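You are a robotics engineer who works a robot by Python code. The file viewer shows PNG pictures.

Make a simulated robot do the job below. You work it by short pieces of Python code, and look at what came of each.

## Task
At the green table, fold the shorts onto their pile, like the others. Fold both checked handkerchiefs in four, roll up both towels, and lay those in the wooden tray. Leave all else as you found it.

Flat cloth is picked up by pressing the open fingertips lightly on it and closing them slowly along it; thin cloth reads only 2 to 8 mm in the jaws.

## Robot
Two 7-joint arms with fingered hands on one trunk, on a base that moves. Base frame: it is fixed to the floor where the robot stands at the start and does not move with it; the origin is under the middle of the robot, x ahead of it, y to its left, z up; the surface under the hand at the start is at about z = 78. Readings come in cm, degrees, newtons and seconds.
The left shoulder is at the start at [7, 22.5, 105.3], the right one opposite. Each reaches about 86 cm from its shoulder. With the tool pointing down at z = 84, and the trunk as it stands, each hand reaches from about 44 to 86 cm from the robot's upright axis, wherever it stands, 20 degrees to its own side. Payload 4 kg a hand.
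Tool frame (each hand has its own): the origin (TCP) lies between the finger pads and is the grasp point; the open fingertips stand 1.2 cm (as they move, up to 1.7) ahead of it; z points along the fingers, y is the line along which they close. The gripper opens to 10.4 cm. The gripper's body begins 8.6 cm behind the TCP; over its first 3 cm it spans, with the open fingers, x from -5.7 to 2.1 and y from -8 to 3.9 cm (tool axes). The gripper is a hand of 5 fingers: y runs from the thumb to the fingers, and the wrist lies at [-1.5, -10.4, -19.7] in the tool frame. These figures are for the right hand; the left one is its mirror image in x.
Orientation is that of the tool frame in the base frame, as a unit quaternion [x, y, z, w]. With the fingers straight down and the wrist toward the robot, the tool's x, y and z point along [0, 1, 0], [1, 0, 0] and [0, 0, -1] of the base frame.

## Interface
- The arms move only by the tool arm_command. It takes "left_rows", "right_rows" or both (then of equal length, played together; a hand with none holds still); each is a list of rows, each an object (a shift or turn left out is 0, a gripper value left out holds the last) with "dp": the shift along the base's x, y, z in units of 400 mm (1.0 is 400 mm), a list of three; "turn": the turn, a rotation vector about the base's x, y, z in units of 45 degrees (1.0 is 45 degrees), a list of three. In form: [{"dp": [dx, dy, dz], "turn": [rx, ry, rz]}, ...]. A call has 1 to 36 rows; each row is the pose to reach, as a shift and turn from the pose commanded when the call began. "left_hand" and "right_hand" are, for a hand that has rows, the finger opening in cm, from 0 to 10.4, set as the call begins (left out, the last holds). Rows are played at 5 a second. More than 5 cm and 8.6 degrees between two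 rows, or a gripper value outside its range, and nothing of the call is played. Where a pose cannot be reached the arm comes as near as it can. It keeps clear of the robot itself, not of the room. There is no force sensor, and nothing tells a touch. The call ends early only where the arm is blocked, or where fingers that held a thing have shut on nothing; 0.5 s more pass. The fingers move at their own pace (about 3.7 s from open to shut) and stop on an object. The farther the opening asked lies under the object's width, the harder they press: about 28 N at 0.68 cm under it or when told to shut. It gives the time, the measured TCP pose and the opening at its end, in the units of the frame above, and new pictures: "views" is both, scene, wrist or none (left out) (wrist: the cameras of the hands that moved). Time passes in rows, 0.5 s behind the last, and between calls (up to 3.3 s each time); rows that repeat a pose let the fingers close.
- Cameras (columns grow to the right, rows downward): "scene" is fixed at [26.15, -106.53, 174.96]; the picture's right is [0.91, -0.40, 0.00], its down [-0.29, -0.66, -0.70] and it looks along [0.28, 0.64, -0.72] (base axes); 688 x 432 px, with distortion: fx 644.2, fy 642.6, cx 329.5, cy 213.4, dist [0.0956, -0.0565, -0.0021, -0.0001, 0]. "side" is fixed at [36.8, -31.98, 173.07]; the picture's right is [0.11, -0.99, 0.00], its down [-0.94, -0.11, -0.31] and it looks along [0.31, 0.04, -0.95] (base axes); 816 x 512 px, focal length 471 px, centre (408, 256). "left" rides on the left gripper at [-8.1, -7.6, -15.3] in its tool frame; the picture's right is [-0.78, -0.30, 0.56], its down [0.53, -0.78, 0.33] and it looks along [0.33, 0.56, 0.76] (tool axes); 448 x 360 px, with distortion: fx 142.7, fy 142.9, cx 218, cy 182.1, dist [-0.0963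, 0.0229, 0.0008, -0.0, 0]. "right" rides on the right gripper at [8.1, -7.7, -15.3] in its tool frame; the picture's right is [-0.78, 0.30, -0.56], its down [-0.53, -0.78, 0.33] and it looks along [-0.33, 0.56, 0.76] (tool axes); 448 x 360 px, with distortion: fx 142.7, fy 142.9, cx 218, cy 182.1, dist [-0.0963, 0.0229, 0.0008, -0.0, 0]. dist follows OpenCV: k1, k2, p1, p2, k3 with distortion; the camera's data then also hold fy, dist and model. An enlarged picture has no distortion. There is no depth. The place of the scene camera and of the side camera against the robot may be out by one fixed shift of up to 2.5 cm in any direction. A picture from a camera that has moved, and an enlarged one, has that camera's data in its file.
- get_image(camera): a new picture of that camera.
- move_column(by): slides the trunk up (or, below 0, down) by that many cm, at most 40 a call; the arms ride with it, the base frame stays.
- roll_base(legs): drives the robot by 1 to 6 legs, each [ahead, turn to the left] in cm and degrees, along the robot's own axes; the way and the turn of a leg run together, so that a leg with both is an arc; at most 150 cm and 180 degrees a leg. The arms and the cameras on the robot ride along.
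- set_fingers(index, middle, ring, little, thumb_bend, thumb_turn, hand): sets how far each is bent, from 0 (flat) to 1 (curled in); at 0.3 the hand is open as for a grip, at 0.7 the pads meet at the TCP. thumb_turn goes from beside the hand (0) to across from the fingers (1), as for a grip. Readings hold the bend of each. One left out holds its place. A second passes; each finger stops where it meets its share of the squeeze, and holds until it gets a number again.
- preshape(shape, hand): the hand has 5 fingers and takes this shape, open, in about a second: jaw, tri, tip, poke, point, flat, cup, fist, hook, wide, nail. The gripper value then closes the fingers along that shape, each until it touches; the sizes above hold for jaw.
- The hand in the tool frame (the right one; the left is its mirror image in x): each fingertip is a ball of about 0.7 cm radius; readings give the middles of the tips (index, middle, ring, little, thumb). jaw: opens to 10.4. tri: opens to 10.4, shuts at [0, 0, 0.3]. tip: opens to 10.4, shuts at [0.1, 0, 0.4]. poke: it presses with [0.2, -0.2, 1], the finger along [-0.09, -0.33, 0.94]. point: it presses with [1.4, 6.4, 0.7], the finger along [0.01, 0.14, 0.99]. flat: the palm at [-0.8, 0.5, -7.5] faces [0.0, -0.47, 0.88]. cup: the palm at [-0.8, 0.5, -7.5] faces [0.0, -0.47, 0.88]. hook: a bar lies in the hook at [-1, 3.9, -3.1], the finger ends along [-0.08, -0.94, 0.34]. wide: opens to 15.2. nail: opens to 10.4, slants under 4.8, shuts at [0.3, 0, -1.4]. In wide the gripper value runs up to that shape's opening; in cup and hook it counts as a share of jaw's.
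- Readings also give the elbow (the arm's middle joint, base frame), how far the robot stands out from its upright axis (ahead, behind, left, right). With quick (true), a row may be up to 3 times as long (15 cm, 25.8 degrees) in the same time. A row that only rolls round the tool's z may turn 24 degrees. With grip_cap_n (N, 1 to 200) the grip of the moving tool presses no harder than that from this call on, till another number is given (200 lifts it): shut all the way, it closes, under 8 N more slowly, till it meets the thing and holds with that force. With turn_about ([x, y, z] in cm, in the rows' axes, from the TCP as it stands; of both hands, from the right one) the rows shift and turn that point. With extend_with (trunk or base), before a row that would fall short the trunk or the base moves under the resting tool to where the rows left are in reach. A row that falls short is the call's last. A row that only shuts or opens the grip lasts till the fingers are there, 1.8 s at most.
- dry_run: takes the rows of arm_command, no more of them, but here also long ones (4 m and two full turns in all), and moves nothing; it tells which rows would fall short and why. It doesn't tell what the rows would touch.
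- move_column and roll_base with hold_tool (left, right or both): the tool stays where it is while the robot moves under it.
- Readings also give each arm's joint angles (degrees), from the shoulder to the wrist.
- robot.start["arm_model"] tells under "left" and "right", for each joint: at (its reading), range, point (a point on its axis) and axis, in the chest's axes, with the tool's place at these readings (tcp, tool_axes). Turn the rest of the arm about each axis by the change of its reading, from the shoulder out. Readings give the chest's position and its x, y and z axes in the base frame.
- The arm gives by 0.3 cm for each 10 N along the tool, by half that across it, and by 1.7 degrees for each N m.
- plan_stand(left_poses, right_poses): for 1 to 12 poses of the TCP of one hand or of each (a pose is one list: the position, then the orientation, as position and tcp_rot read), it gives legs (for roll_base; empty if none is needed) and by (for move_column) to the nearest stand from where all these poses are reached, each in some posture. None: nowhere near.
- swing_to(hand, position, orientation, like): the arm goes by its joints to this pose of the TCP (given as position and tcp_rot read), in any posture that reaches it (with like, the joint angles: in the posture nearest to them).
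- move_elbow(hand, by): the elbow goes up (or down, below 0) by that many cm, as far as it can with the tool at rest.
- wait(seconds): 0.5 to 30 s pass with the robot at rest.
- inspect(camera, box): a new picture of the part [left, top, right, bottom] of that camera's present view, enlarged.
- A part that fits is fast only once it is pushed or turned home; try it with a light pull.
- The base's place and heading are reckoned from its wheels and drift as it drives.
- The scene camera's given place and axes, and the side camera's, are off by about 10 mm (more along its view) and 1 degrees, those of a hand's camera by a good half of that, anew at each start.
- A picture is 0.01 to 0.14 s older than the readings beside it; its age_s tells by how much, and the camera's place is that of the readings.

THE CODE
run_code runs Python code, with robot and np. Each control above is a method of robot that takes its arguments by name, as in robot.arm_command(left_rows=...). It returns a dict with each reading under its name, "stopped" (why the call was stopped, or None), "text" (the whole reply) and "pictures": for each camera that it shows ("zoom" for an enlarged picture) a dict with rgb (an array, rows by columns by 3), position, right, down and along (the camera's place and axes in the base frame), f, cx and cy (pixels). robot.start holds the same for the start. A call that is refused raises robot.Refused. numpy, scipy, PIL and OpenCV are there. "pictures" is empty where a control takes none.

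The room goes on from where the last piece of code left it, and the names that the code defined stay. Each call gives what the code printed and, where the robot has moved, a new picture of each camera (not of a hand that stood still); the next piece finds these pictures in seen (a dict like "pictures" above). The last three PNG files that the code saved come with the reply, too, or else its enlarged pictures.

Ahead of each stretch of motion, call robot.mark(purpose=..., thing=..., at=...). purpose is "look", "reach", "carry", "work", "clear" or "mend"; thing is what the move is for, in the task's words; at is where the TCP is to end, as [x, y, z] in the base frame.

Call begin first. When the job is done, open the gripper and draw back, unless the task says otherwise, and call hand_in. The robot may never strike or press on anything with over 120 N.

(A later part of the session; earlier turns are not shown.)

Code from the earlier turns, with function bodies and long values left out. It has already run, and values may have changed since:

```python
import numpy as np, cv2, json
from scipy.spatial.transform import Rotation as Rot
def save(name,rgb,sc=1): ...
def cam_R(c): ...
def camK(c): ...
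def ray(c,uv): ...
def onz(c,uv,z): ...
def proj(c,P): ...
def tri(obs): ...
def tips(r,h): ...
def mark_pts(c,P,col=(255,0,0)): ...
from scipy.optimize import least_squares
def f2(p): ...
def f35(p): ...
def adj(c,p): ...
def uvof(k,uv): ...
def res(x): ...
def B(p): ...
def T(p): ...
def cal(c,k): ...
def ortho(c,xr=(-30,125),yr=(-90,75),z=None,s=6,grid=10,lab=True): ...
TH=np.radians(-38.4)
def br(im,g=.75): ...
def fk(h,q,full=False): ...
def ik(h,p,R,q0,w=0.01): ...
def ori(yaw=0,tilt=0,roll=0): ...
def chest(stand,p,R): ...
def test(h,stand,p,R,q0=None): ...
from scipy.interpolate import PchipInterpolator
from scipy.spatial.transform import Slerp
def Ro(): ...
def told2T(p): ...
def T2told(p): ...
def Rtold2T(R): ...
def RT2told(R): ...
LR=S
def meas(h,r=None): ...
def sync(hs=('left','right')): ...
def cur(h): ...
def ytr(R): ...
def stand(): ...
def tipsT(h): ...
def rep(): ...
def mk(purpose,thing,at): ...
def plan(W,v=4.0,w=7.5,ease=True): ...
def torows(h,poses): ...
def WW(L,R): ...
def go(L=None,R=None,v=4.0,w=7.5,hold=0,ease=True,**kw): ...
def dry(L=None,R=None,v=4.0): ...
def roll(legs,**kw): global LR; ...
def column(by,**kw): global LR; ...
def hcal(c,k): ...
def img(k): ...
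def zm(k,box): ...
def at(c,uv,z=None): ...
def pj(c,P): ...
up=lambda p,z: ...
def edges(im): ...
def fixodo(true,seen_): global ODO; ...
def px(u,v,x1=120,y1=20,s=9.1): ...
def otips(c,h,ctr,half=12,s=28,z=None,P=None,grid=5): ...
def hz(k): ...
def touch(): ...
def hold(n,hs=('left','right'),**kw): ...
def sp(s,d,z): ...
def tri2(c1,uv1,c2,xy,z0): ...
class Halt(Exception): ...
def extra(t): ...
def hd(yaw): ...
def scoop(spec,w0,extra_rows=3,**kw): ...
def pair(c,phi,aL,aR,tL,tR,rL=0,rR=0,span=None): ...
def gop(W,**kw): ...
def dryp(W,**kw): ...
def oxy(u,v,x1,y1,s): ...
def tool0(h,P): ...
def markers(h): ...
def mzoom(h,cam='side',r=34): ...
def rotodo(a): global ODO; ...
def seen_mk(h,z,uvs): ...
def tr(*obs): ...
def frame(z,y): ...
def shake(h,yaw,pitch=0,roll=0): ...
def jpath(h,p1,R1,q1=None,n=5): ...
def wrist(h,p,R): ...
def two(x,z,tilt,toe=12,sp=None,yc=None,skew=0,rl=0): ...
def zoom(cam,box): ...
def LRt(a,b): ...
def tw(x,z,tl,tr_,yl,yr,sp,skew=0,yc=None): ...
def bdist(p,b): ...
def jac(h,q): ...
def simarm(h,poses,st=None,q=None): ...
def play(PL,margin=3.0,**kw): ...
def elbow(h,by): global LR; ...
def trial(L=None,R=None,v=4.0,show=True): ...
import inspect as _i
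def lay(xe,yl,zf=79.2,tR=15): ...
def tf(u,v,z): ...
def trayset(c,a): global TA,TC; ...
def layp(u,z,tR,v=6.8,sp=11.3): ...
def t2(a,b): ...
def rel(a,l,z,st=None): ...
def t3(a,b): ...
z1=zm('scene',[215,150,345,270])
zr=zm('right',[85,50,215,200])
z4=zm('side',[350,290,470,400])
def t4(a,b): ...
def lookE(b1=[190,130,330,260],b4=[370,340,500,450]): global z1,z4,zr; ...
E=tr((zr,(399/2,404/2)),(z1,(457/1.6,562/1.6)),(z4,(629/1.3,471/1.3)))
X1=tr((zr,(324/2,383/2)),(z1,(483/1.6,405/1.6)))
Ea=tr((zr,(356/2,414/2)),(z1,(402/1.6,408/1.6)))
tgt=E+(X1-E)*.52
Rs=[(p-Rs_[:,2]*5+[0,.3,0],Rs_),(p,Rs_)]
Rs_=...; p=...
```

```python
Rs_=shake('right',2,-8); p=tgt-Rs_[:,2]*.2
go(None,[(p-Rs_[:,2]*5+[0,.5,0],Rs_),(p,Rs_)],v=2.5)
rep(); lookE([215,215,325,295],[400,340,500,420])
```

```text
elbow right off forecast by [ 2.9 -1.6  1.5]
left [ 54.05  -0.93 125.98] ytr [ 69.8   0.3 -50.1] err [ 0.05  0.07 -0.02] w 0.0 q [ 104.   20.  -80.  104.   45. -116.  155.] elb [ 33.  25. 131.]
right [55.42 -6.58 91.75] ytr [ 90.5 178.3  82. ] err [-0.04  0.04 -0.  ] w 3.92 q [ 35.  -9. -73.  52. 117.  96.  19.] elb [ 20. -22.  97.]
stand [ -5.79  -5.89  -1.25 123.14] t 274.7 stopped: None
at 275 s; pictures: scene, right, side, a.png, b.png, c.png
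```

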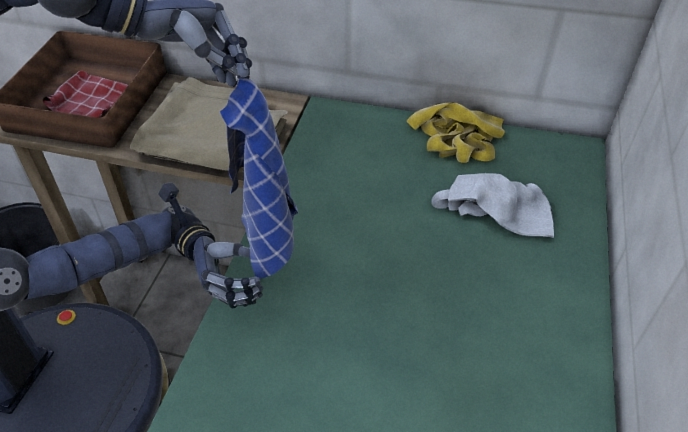

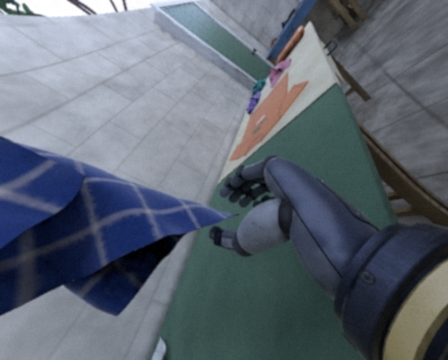

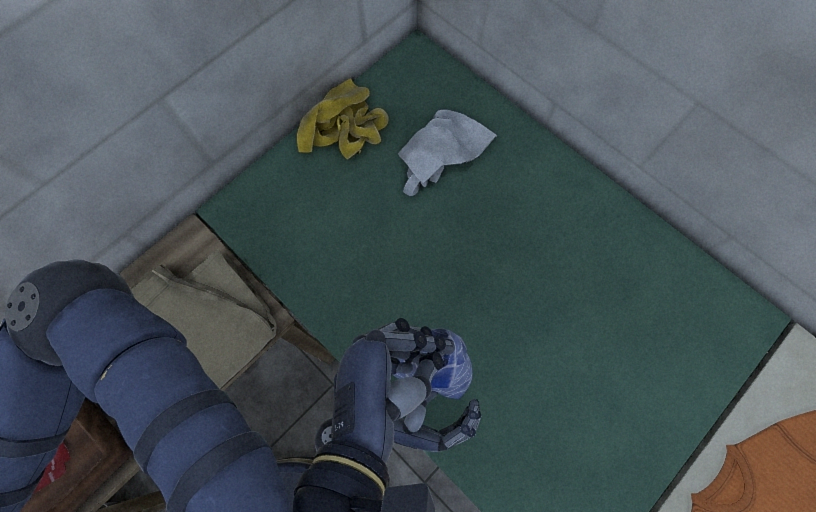

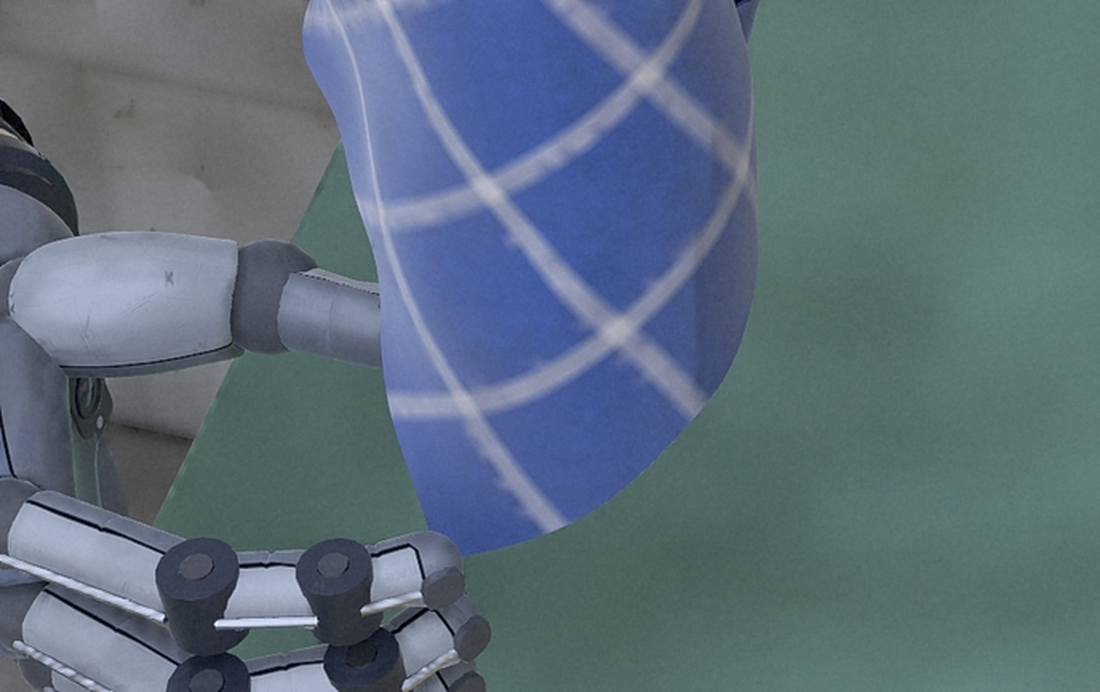

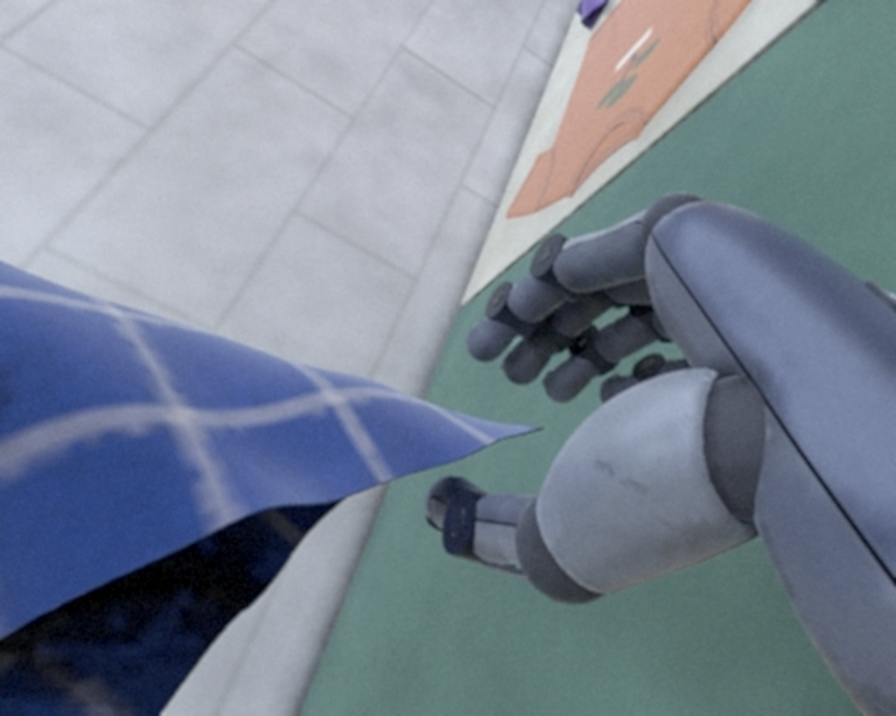

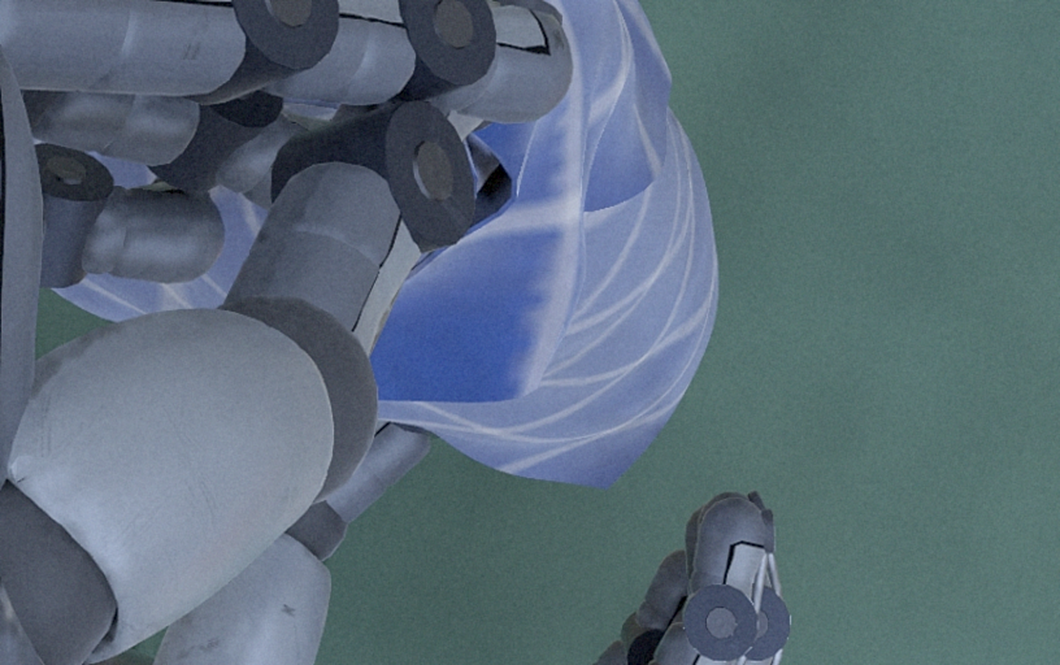

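```python
hold(6,hs=('right',),rh=0)
Ls=[((56,10,118),shake('left',-30,30)),((56,18,106),shake('left',-40,15))]
mk('work','blue handkerchief',Ls[-1][0])
if trial(Ls): go(Ls,v=3.2)
rep()
z1=zm('scene',[170,100,370,320]); save('a.png',br(z1['rgb']),1.7)
```

```text
9 rows: every row is in reach
    left [ 65.  68. -87. 119. -13. -51. 172.] [ 15.  46. 117.] (np.float64(8.1), 'elbow/wallL', 8)
left [ 56.06  18.05 106.  ] ytr [ 49.7   0.3 -74.8] err [ 0.06  0.05 -0.  ] w 0.0 q [ 54.  67. -74. 119. -12. -50. 172.] elb [ 15.  46. 115.]
right [55.43 -6.59 91.74] ytr [ 90.5 178.3  82. ] err [-0.03  0.03 -0.01] w 0.0 q [ 35.  -9. -73.  52. 117.  96.  19.] elb [ 20. -22.  97.]
stand [ -5.79  -5.89  -1.25 123.14] t 281.5 stopped: None
at 282 s; pictures: scene, right, left, side, a.png
```

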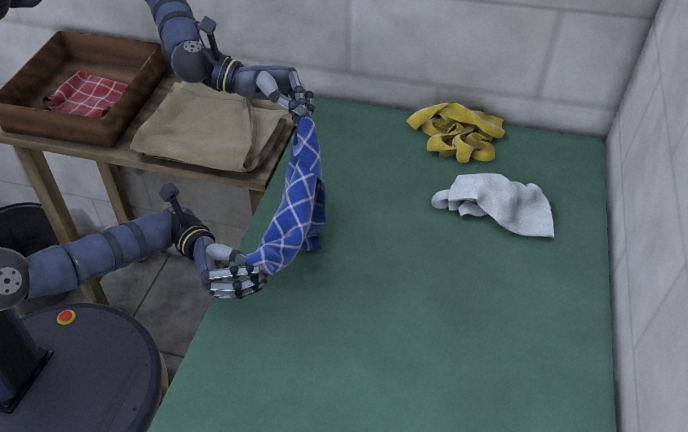

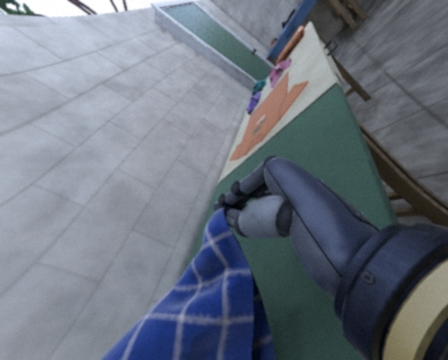

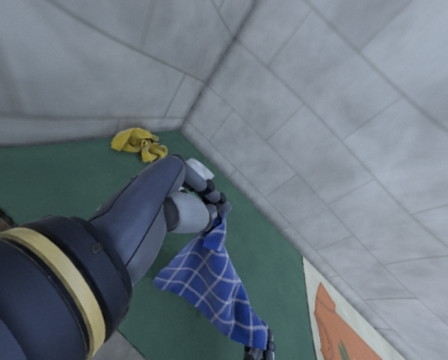

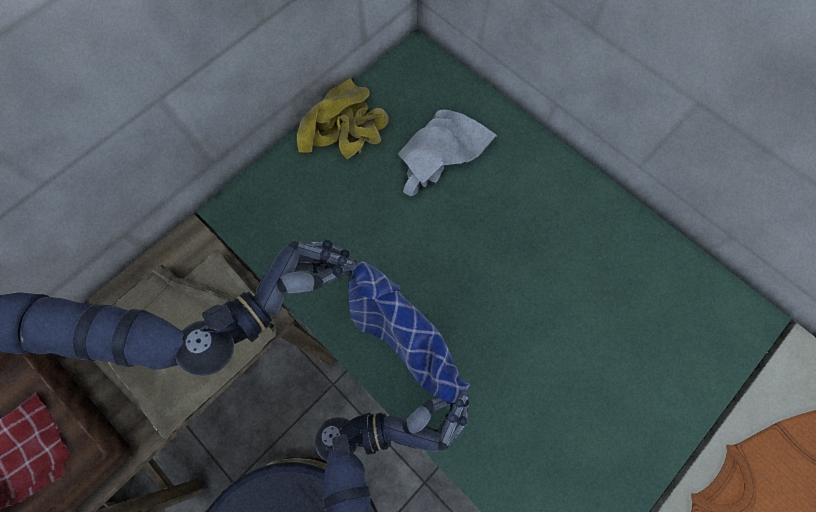

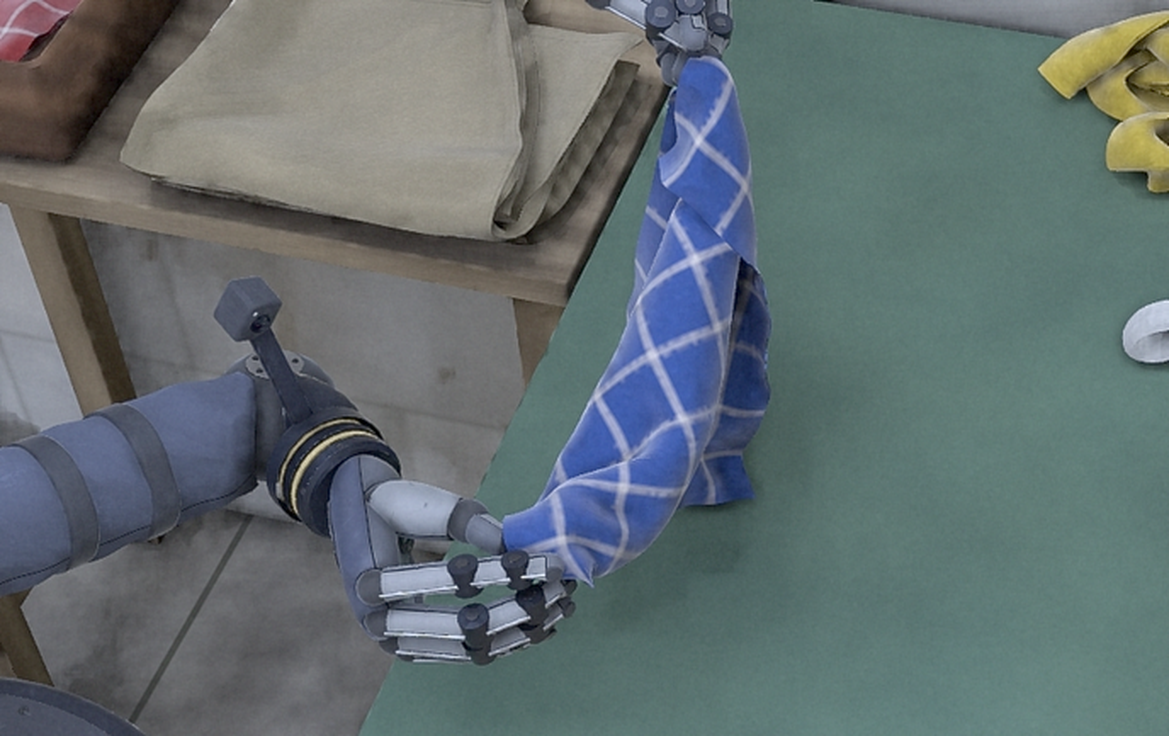

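```python
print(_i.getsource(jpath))
pT=np.array([52,-6,119.]); RT=ori(25,45)
q0=np.array(LR['right_joint angles'],float)
for seed in ([70,50,-80,125,-15,-45,85],[45,20,-55,120,-20,-60,60],[30,10,-40,115,-30,-50,70]):
    q,e,el,wr=test('right',stand(),pT,RT,np.array(seed,float)); print(q.round(),e,el.round(),wr.round())
    st=stand(); Rc=Rot.from_euler('z',st[2],degrees=True).as_matrix(); o=np.array([st[0],st[1],st[3]])
    for a in np.linspace(0,1,7):
        p_,R_=fk('right',q0+(q-q0)*a)[:2]; p_=Rc@p_+o; R_=Rc@R_
        print('   ',p_.round(),round(np.linalg.norm(p_-cur('left')[0])),'x',R_[:,0].round(1),'z',R_[:,2].round(1))
trial(None,[((55,-6.5,104),Slerp([0,1],Rot.from_matrix([cur('right')[1],RT]))(.55).as_matrix()),(pT,RT)])
```

```text
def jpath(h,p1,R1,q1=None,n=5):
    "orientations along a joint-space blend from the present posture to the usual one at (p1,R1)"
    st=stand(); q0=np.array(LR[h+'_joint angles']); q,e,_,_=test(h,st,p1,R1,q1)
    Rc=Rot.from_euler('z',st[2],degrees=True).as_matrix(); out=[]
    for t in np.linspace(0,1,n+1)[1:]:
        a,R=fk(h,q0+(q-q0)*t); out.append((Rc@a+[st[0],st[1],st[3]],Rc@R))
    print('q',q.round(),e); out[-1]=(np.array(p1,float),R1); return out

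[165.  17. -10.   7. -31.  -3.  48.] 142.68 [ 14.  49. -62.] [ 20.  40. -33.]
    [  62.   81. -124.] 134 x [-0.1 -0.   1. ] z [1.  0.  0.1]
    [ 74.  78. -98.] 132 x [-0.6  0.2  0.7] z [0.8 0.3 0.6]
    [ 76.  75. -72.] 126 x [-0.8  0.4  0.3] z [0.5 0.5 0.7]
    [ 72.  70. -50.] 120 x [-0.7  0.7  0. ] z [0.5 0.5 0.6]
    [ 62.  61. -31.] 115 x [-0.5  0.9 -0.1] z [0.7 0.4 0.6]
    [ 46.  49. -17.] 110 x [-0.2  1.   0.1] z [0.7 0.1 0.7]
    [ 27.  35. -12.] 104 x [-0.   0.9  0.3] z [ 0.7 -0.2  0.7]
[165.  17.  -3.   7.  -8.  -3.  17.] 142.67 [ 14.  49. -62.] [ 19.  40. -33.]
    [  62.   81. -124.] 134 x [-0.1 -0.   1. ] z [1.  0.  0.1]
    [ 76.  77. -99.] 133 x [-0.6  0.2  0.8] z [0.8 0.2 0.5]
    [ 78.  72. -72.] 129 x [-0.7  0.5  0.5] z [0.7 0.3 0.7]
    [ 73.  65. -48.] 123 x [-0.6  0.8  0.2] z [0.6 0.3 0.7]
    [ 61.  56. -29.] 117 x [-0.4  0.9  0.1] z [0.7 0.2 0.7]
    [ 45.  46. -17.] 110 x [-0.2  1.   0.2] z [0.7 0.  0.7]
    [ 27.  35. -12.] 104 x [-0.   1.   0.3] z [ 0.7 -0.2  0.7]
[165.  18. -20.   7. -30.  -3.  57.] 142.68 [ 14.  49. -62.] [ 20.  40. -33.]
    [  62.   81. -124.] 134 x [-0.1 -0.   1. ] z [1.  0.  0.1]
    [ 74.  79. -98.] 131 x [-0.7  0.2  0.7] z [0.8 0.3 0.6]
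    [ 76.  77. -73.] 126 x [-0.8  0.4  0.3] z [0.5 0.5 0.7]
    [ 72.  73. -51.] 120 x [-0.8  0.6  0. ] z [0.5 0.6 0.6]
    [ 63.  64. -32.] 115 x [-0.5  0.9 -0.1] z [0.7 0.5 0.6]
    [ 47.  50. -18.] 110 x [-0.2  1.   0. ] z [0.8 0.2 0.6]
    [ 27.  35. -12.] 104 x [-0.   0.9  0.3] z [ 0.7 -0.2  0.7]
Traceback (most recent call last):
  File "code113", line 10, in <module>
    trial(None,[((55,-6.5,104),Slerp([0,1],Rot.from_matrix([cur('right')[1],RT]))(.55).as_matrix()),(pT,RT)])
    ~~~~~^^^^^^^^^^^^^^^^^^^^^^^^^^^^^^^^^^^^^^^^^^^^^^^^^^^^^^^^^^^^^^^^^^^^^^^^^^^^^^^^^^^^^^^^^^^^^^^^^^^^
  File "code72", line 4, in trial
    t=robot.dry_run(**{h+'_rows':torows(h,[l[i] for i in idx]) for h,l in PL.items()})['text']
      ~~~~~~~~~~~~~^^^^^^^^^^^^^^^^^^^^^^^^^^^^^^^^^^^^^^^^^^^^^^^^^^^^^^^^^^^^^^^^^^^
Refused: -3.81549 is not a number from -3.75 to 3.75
at 282 s; pictures: none, as the robot has not moved
```

```python
RT=Rot.from_euler('z',TH).as_matrix(); rep()
def swingsim(h,p1,R1,seed,other=None):
    q0_=np.array(LR[h+'_joint angles'],float); s=stand()
    q,e,el,wr=test(h,s,p1,R1,np.array(seed,float)); print(q.round(),e,el.round(),wr.round())
    Rc_=Rot.from_euler('z',s[2],degrees=True).as_matrix(); o_=np.array([s[0],s[1],s[3]])
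    for a in np.linspace(0,1,7):
        p_,R_=fk(h,q0_+(q-q0_)*a)[:2]; p_=Rc_@p_+o_; R_=Rc_@R_
        print('   ',p_.round(),round(np.linalg.norm(p_-cur(other)[0])) if other else '','x',R_[:,0].round(1),'z',R_[:,2].round(1))
    return q
pH=np.array([52,-6,119.]); RH=ori(25,45)
for seed in ([70,50,-80,125,-15,-45,85],[45,20,-55,120,-20,-60,60]): qq=swingsim('right',pH,RH,seed,'left')
trial(None,[((55,-6.5,104),Slerp([0,1],Rot.from_matrix([cur('right')[1],RH]))(.55).as_matrix()),(pH,RH)])
```

```text
left [ 56.06  18.05 106.  ] ytr [ 49.7   0.3 -74.8] err [ 0.06  0.05 -0.  ] w 0.0 q [ 54.  67. -74. 119. -12. -50. 172.] elb [ 15.  46. 115.]
right [55.43 -6.59 91.74] ytr [ 90.5 178.3  82. ] err [-0.03  0.03 -0.01] w 0.0 q [ 35.  -9. -73.  52. 117.  96.  19.] elb [ 20. -22.  97.]
stand [ -5.79  -5.89  -1.25 123.14] t 281.5 stopped: None
[ 85.  36. -80. 121.  14. -61.  76.] 0.03 [ 28. -47. 121.] [ 33. -16. 126.]
    [55. -6. 92.] 28 x [-0.1 -0.   1. ] z [1.  0.  0.1]
    [ 59.   2. 106.] 16 x [-0.4 -0.1  0.9] z [0.7 0.6 0.4]
    [ 54.  10. 115.] 12 x [-0.6 -0.2  0.8] z [0.2 0.9 0.4]
    [ 47.  14. 116.] 14 x [-0.7 -0.   0.7] z [-0.1  1.  -0. ]
    [ 45.  12. 113.] 14 x [-0.8  0.3  0.6] z [-0.1  0.9 -0.5]
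    [ 48.   4. 112.] 17 x [-0.7  0.6  0.3] z [ 0.3  0.6 -0.8]
    [ 52.  -6. 119.] 28 x [-0.4  0.9  0. ] z [ 0.6  0.3 -0.7]
[ 59.  25. -51. 121.  13. -68.  48.] 0.03 [ 27. -42. 109.] [ 33. -16. 126.]
    [55. -6. 92.] 28 x [-0.1 -0.   1. ] z [1.  0.  0.1]
    [ 59.   2. 103.] 16 x [-0.4 -0.1  0.9] z [0.8 0.5 0.4]
    [ 55.   9. 113.] 11 x [-0.5 -0.1  0.8] z [0.4 0.9 0.4]
    [ 49.  13. 116.] 13 x [-0.7  0.   0.7] z [0.1 1.  0. ]
    [ 47.  12. 115.] 14 x [-0.8  0.3  0.5] z [ 0.1  0.9 -0.4]
    [ 49.   5. 115.] 17 x [-0.7  0.6  0.3] z [ 0.3  0.7 -0.7]
    [ 52.  -6. 119.] 28 x [-0.4  0.9  0. ] z [ 0.6  0.3 -0.7]
16 rows: right hand would fall short: row 14, 15, 16 (row 14: joint 5 at its end (1 is at the shoulder); short by 2.5 cm and 7.0 degrees; another posture of the arm reaches the last pose; with extend_with the robot looks for a place from w
    right [ 91.  36. -86. 126. 164.  65. -98.] [ 28. -47. 124.] (np.float64(8.2), 'wrist/green', 0)
at 282 s; pictures: scene, side
```

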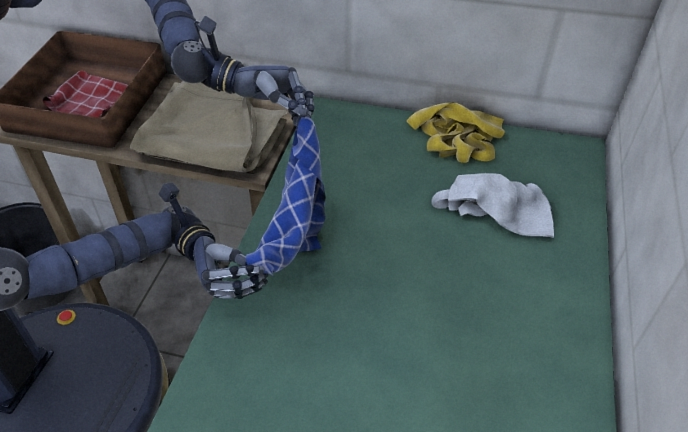

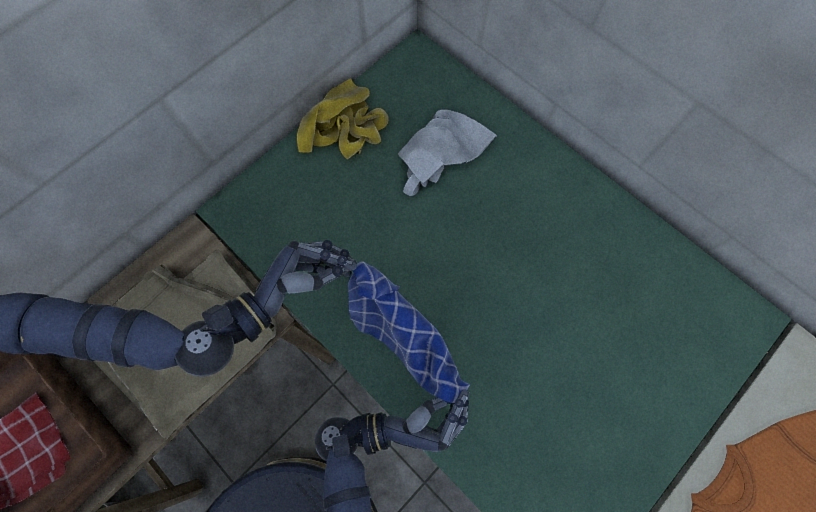

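```python
def wpath(h,pts,R1,seed,n=20):
    "TCP along pts, the wrist joints blended evenly to the posture near seed"
    s=stand(); q0_=np.array(LR[h+'_joint angles'],float); q1,e,_,_=test(h,s,pts[-1],R1,np.array(seed,float))
    Rc_=Rot.from_euler('z',s[2],degrees=True).as_matrix(); o_=np.array([s[0],s[1],s[3]])
    K=np.vstack([cur(h)[0]]+list(pts)); d=np.r_[0,np.cumsum(np.linalg.norm(np.diff(K,axis=0),axis=1))]; F=PchipInterpolator(d/d[-1],K)
    out=[];Q=[]
    for a in np.linspace(0,1,n+1)[1:]:
        qb=q0_+(q1-q0_)*a
        f=lambda x:np.r_[Rc_@fk(h,np.r_[x,qb[4:]])[0]+o_-F(a),.01*(x-qb[:4])]
        q=np.r_[least_squares(f,qb[:4]).x,qb[4:]]; Q.append(q); out.append((F(a),Rc_@fk(h,q)[1]))
    out[-1]=(np.array(pts[-1],float),R1); return out,np.array(Q)
Rs,Q=wpath('right',[(55,-6,104),pH],RH,[50,20,-50,120,10,-68,48],n=10)
print(Q.round())
for p_,R_ in Rs: print(p_.round(),round(np.linalg.norm(p_-cur('left')[0])),R_[:,0].round(1),R_[:,2].round(1))
trial(None,Rs)
```

```text
[[ 30.   2. -69.  70. 107.  80.  22.]
 [ 29.  11. -66.  78.  97.  64.  24.]
 [ 29.  19. -62.  83.  86.  47.  27.]
 [ 32.  25. -58.  88.  76.  31.  29.]
 [ 36.  30. -55.  93.  65.  14.  32.]
 [ 41.  33. -52.  99.  55.  -2.  34.]
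 [ 46.  34. -49. 106.  44. -19.  36.]
 [ 49.  32. -47. 112.  34. -35.  39.]
 [ 53.  29. -47. 118.  23. -52.  41.]
 [ 56.  23. -47. 121.  13. -68.  44.]]
[55. -6. 95.] 27 [-0.2 -0.1  1. ] [0.9 0.3 0.3]
[55. -6. 97.] 26 [-0.3 -0.1  0.9] [0.8 0.6 0.3]
[ 55.  -6. 100.] 25 [-0.4  0.   0.9] [0.6 0.8 0.2]
[ 55.  -6. 103.] 24 [-0.5  0.2  0.9] [0.4 0.9 0.1]
[ 55.  -6. 105.] 24 [-0.6  0.3  0.8] [ 0.3  0.9 -0.1]
[ 55.  -6. 108.] 24 [-0.6  0.5  0.6] [ 0.3  0.9 -0.4]
[ 54.  -6. 111.] 25 [-0.7  0.6  0.4] [ 0.4  0.8 -0.5]
[ 53.  -6. 114.] 25 [-0.6  0.7  0.2] [ 0.5  0.6 -0.7]
[ 53.  -6. 116.] 26 [-0.6  0.8  0.1] [ 0.6  0.4 -0.7]
[ 52.  -6. 119.] 28 [-0.4  0.9  0. ] [ 0.6  0.3 -0.7]
22 rows: right hand would fall short: row 21, 22 (row 21: joint 3, 5 at its end (1 is at the shoulder); short by 1.4 cm and 6.0 degrees; another posture of the arm reaches the last pose; with extend_with the robot looks for a place from wh
    right [ 138.   18. -139.  123.  164.   54.  -40.] [ 23. -38. 146.] (np.float64(8.2), 'wrist/green', 0)
at 282 s; pictures: scene, side
```

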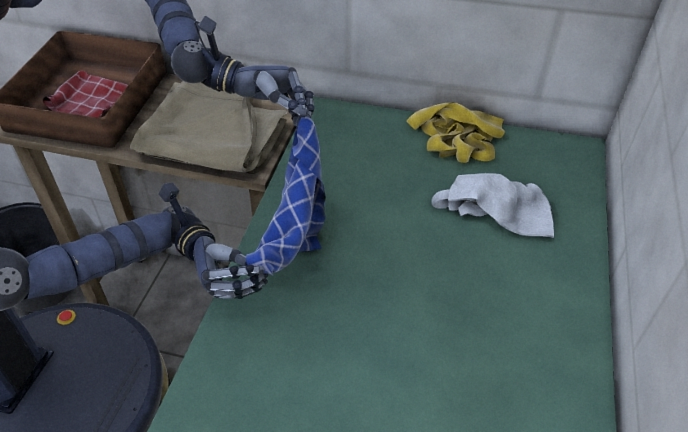

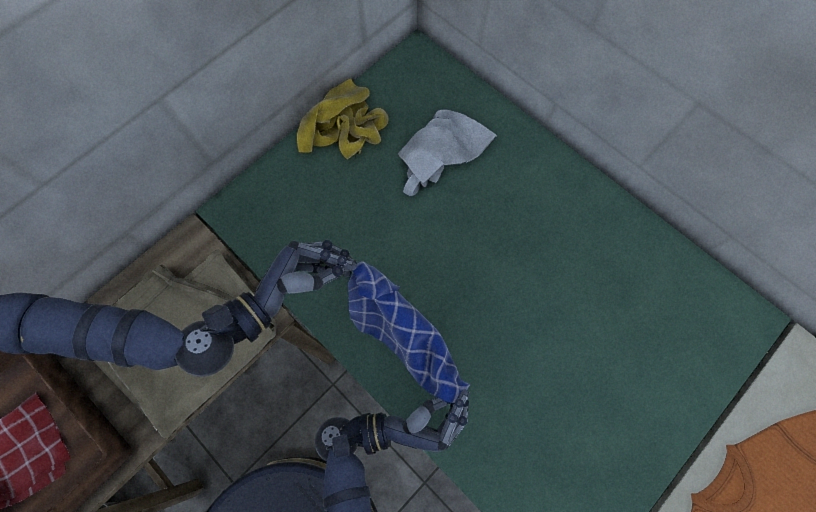

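```python
def jl(h,qa,qb,other):
    s=stand(); Rc_=Rot.from_euler('z',s[2],degrees=True).as_matrix(); o_=np.array([s[0],s[1],s[3]])
    for a in np.linspace(0,1,5):
        p_=Rc_@fk(h,qa+(qb-qa)*a)[0]+o_; print(p_.round(),round(np.linalg.norm(p_-cur(other)[0])),end='; ')
    print()
qn=np.array(LR['right_joint angles'],float)
jl('right',qn,Q[6],'left'); jl('right',qn,Q[7],'left'); jl('right',Q[3],Q[9],'left'); jl('right',Q[2],Q[9],'left')
trial(None,Rs[:4])
```

```text
[55. -6. 92.] 28; [ 60.  -3. 102.] 22; [ 58.   0. 110.] 18; [ 55.   0. 112.] 19; [ 54.  -6. 111.] 25; 
[55. -6. 92.] 28; [ 60.  -0. 104.] 19; [ 56.   4. 113.] 16; [ 52.   3. 114.] 17; [ 53.  -6. 114.] 25; 
[ 55.  -6. 103.] 24; [ 51.   1. 108.] 18; [ 49.   3. 110.] 17; [ 50.   1. 113.] 20; [ 52.  -6. 119.] 28; 
[ 55.  -6. 100.] 25; [ 51.   3. 108.] 16; [ 48.   6. 111.] 15; [ 49.   3. 113.] 18; [ 52.  -6. 119.] 28; 
11 rows: every row is in reach
    right [ 56.  31. -94.  88.  99.  53.  28.] [ 25. -44. 107.] (np.float64(8.2), 'wrist/green', 0)
at 282 s; pictures: scene, side
```

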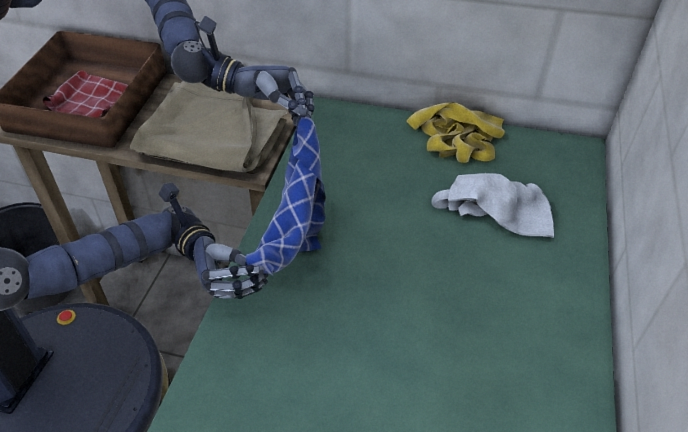

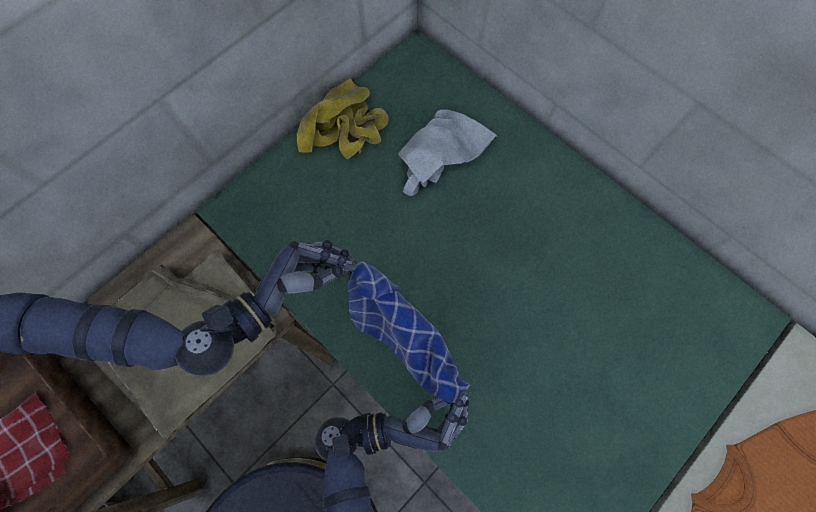

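```python
def swing(h,p,R,like):
    global LR
    LR=robot.swing_to(hand=h,position=[float(a) for a in T2told(p)],orientation=[float(a) for a in Rot.from_matrix(RT2told(R)).as_quat()],like=[float(a) for a in like]); sync((h,))
    if LR['stopped']: print('STOPPED',LR['text'])
mk('work','blue handkerchief',pH)
swing('right',*Rs[7],Q[7]); rep()
z1=zm('scene',[170,60,370,300]); save('a.png',br(z1['rgb']),1.7)
```

```text
Traceback (most recent call last):
  File "code118", line 6, in <module>
    swing('right',*Rs[7],Q[7]); rep()
    ~~~~~^^^^^^^^^^^^^^^^^^^^^
  File "code118", line 3, in swing
    LR=robot.swing_to(hand=h,position=[float(a) for a in T2told(p)],orientation=[float(a) for a in Rot.from_matrix(RT2told(R)).as_quat()],like=[float(a) for a in like]); sync((h,))
Refused: it found no way there; nothing moved
at 282 s; pictures: scene, side
```

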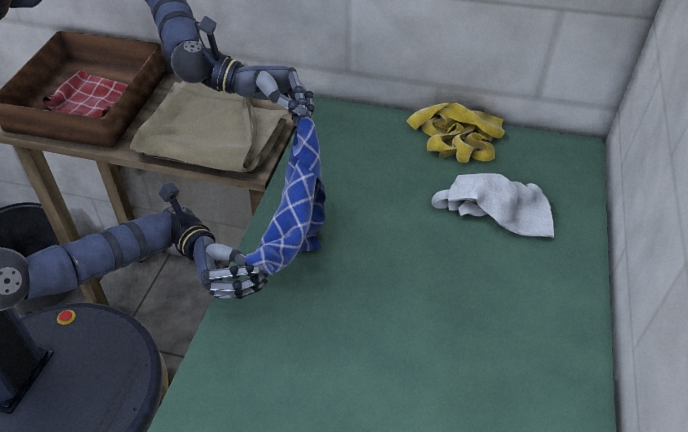

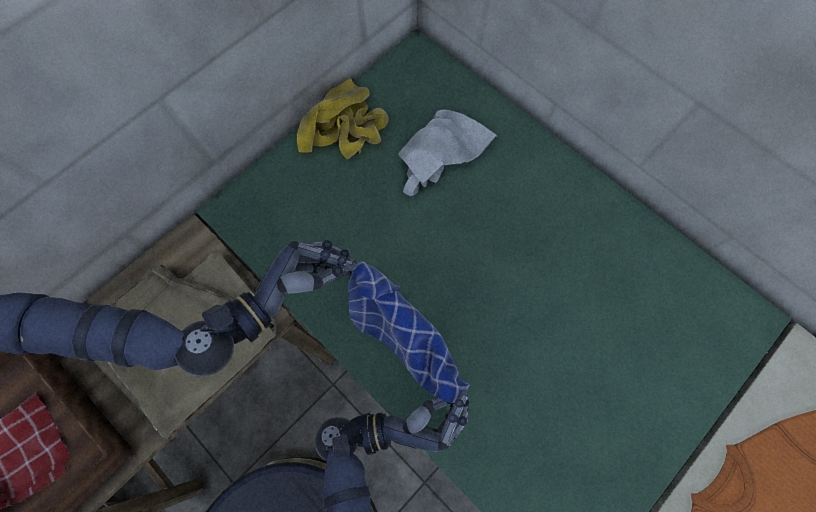

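```python
go(None,Rs[:4]); rep()
qn=np.array(LR['right_joint angles'],float)
qq=swingsim('right',*Rs[7],Q[7],'left')
qq2=swingsim('right',pH,RH,[70,30,-65,120,10,-65,60],'left')
```

```text
left [ 55.99  18.05 105.96] ytr [ 50.    0.1 -74.8] err [-0.01  0.05 -0.04] w 0.0 q [ 54.  67. -74. 119. -12. -50. 172.] elb [ 15.  46. 115.]
right [ 55.04  -5.94 102.79] ytr [71.3 99.1 59.3] err [-0.04  0.07  0.02] w 0.0 q [ 57.  30. -96.  88. 101.  55.  28.] elb [ 25. -44. 107.]
stand [ -5.78  -5.87  -1.25 123.17] t 285.0 stopped: None
[ 49.  32. -47. 112.  34. -35.  39.] 0.0 [ 23. -45. 106.] [ 39. -22. 119.]
    [ 55.  -6. 103.] 24 x [-0.5  0.2  0.9] z [0.4 0.9 0.1]
    [ 52.  -1. 106.] 20 x [-0.6  0.1  0.8] z [0.3 1.  0. ]
    [ 50.   2. 109.] 18 x [-0.6  0.2  0.7] z [ 0.1  1.  -0.1]
    [ 48.   3. 110.] 18 x [-0.7  0.2  0.6] z [ 0.1  1.  -0.3]
    [ 49.   2. 111.] 19 x [-0.8  0.4  0.5] z [ 0.1  0.9 -0.4]
    [ 51.  -1. 112.] 21 x [-0.7  0.5  0.4] z [ 0.3  0.8 -0.6]
    [ 53.  -6. 114.] 25 x [-0.6  0.7  0.2] z [ 0.5  0.6 -0.7]
[ 70.  31. -63. 121.  14. -65.  61.] 0.0 [ 28. -45. 114.] [ 33. -16. 126.]
    [ 55.  -6. 103.] 24 x [-0.5  0.2  0.9] z [0.4 0.9 0.1]
    [ 50.   1. 106.] 18 x [-0.6  0.1  0.8] z [ 0.1  1.  -0.1]
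    [ 45.   5. 108.] 17 x [-0.7  0.2  0.7] z [-0.   1.  -0.3]
    [ 44.   6. 108.] 17 x [-0.8  0.3  0.6] z [-0.   0.8 -0.5]
    [ 45.   4. 109.] 18 x [-0.8  0.5  0.3] z [ 0.1  0.7 -0.7]
    [ 49.   0. 112.] 20 x [-0.7  0.7  0.1] z [ 0.4  0.5 -0.8]
    [ 52.  -6. 119.] 28 x [-0.4  0.9 -0. ] z [ 0.6  0.3 -0.7]
at 285 s; pictures: scene, right, side
```

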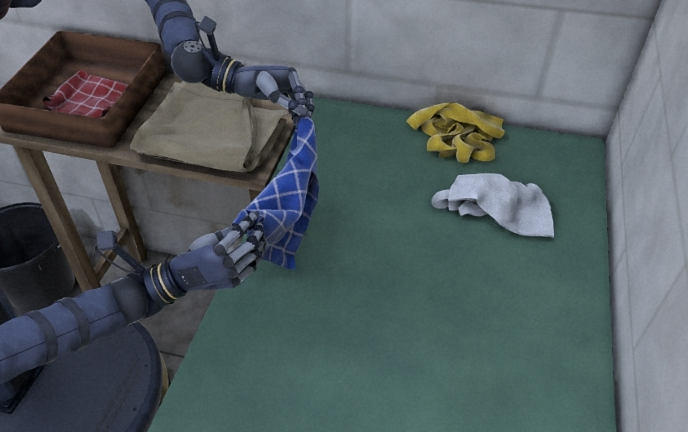

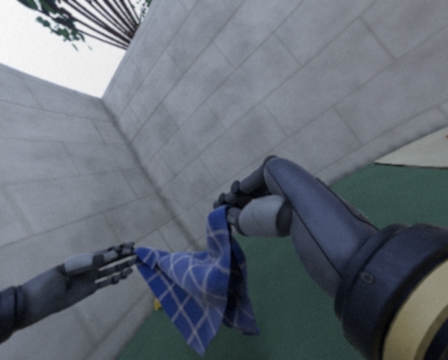

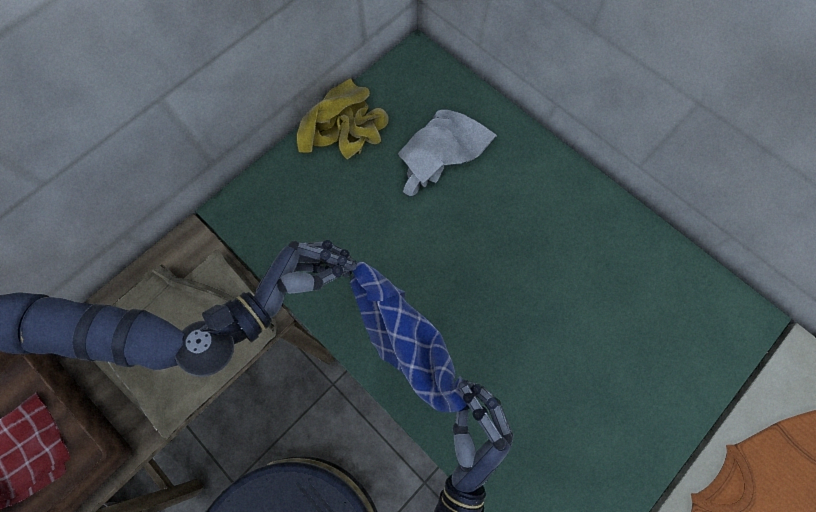

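```python
try:
    swing('right',pH,RH,qq2)
except robot.Refused as e:
    print(e); swing('right',*Rs[7],qq)
rep()
z1=zm('scene',[170,60,370,300]); save('a.png',br(z1['rgb']),1.7)
```

```text
left [ 55.99  18.05 105.95] ytr [ 49.5   0.6 -74.7] err [-0.01  0.05 -0.05] w 0.0 q [ 54.  67. -74. 119. -12. -50. 172.] elb [ 15.  46. 115.]
right [ 51.98  -5.97 119.01] ytr [25.3 45.2 -0.2] err [0. 0. 0.] w 0.0 q [ 81.  35. -76. 121.  14. -62.  72.] elb [ 28. -46. 119.]
stand [ -5.78  -5.89  -1.25 123.23] t 289.6 stopped: None
at 290 s; pictures: scene, right, side, a.png
```

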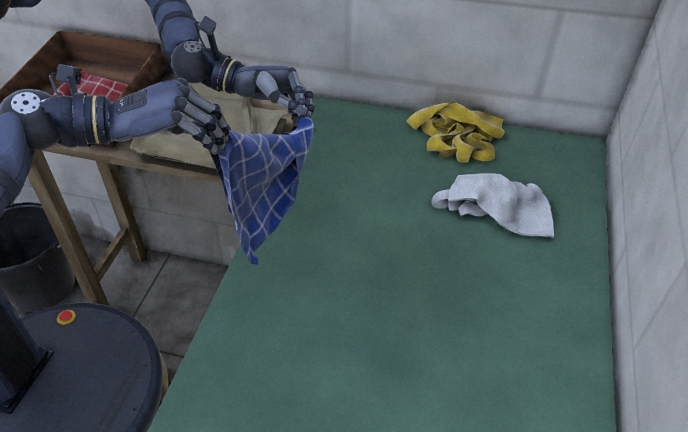

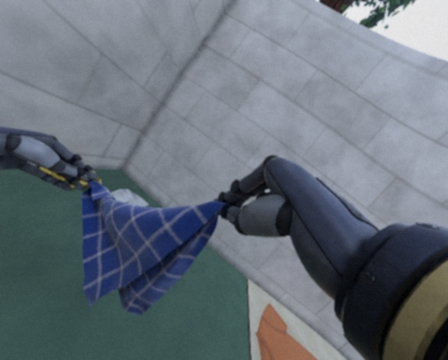

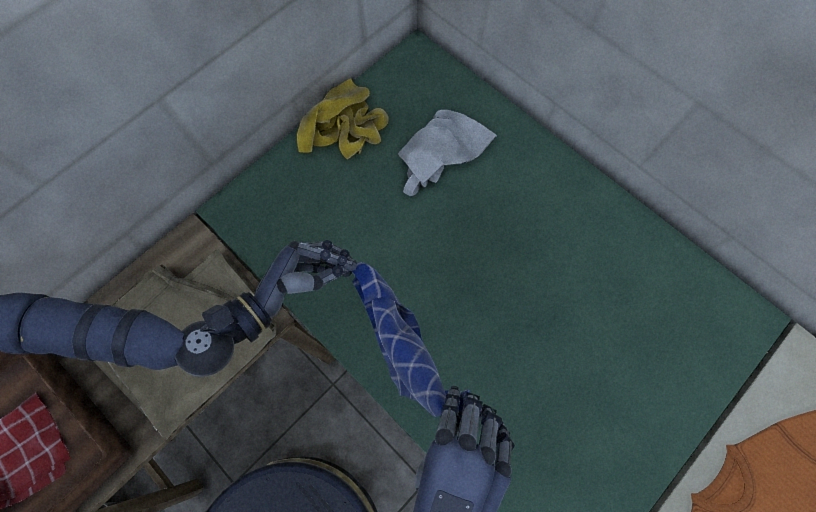

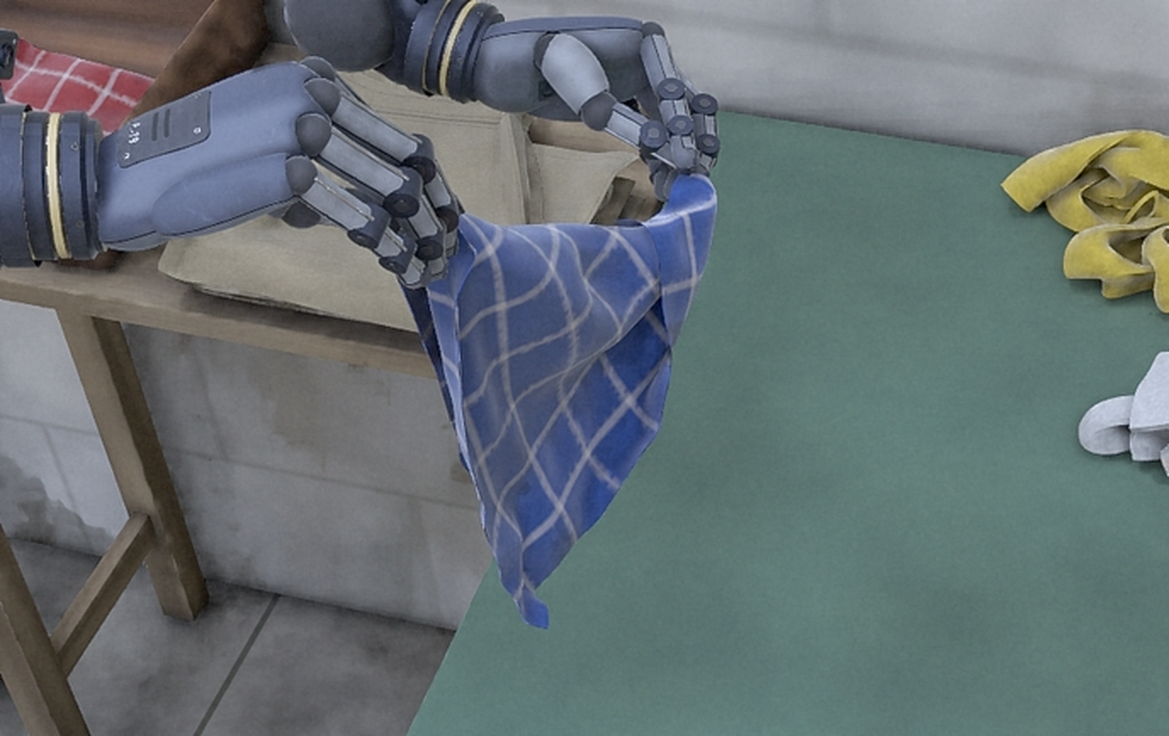

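```python
Ls=[((54,9,96),shake('left',-42,10))]
Ls2=[((54,9,96),shake('left',-42,10)),((46,15,95),shake('left',-42,5))]
if trial(Ls+Ls2):
    go(Ls,v=3.2); mk('clear','blue handkerchief',Ls2[-1][0])
    hold(2,hs=('left',),lh=3.6); go(Ls2[1:],v=2.5)
rep()
z1=zm('scene',[170,100,330,320]); save('a.png',br(z1['rgb']),1.7)
zl=zm('left',[200,100,448,330]); save('b.png',br(zl['rgb']),2)
```

```text
9 rows: every row is in reach
    left [ -8.  48. -30. 118. -57. -37. 172.] [  1.  40. 100.] (np.float64(6.7), 'fore/tray', 8)
left [45.99 15.04 95.01] ytr [ 49.8  -2.  -84.8] err [-0.01  0.04  0.01] w 3.38 q [-13.  40. -20. 119. -53. -29. 172.] elb [-2. 37. 98.]
right [ 52.    -6.   118.99] ytr [24.9 45.3 -0.1] err [ 0.01 -0.03 -0.02] w 0.0 q [ 81.  34. -76. 121.  14. -62.  72.] elb [ 28. -46. 119.]
stand [ -5.79  -5.9   -1.25 123.17] t 294.9 stopped: None
at 296 s; pictures: scene, left, side, a.png, b.png
```

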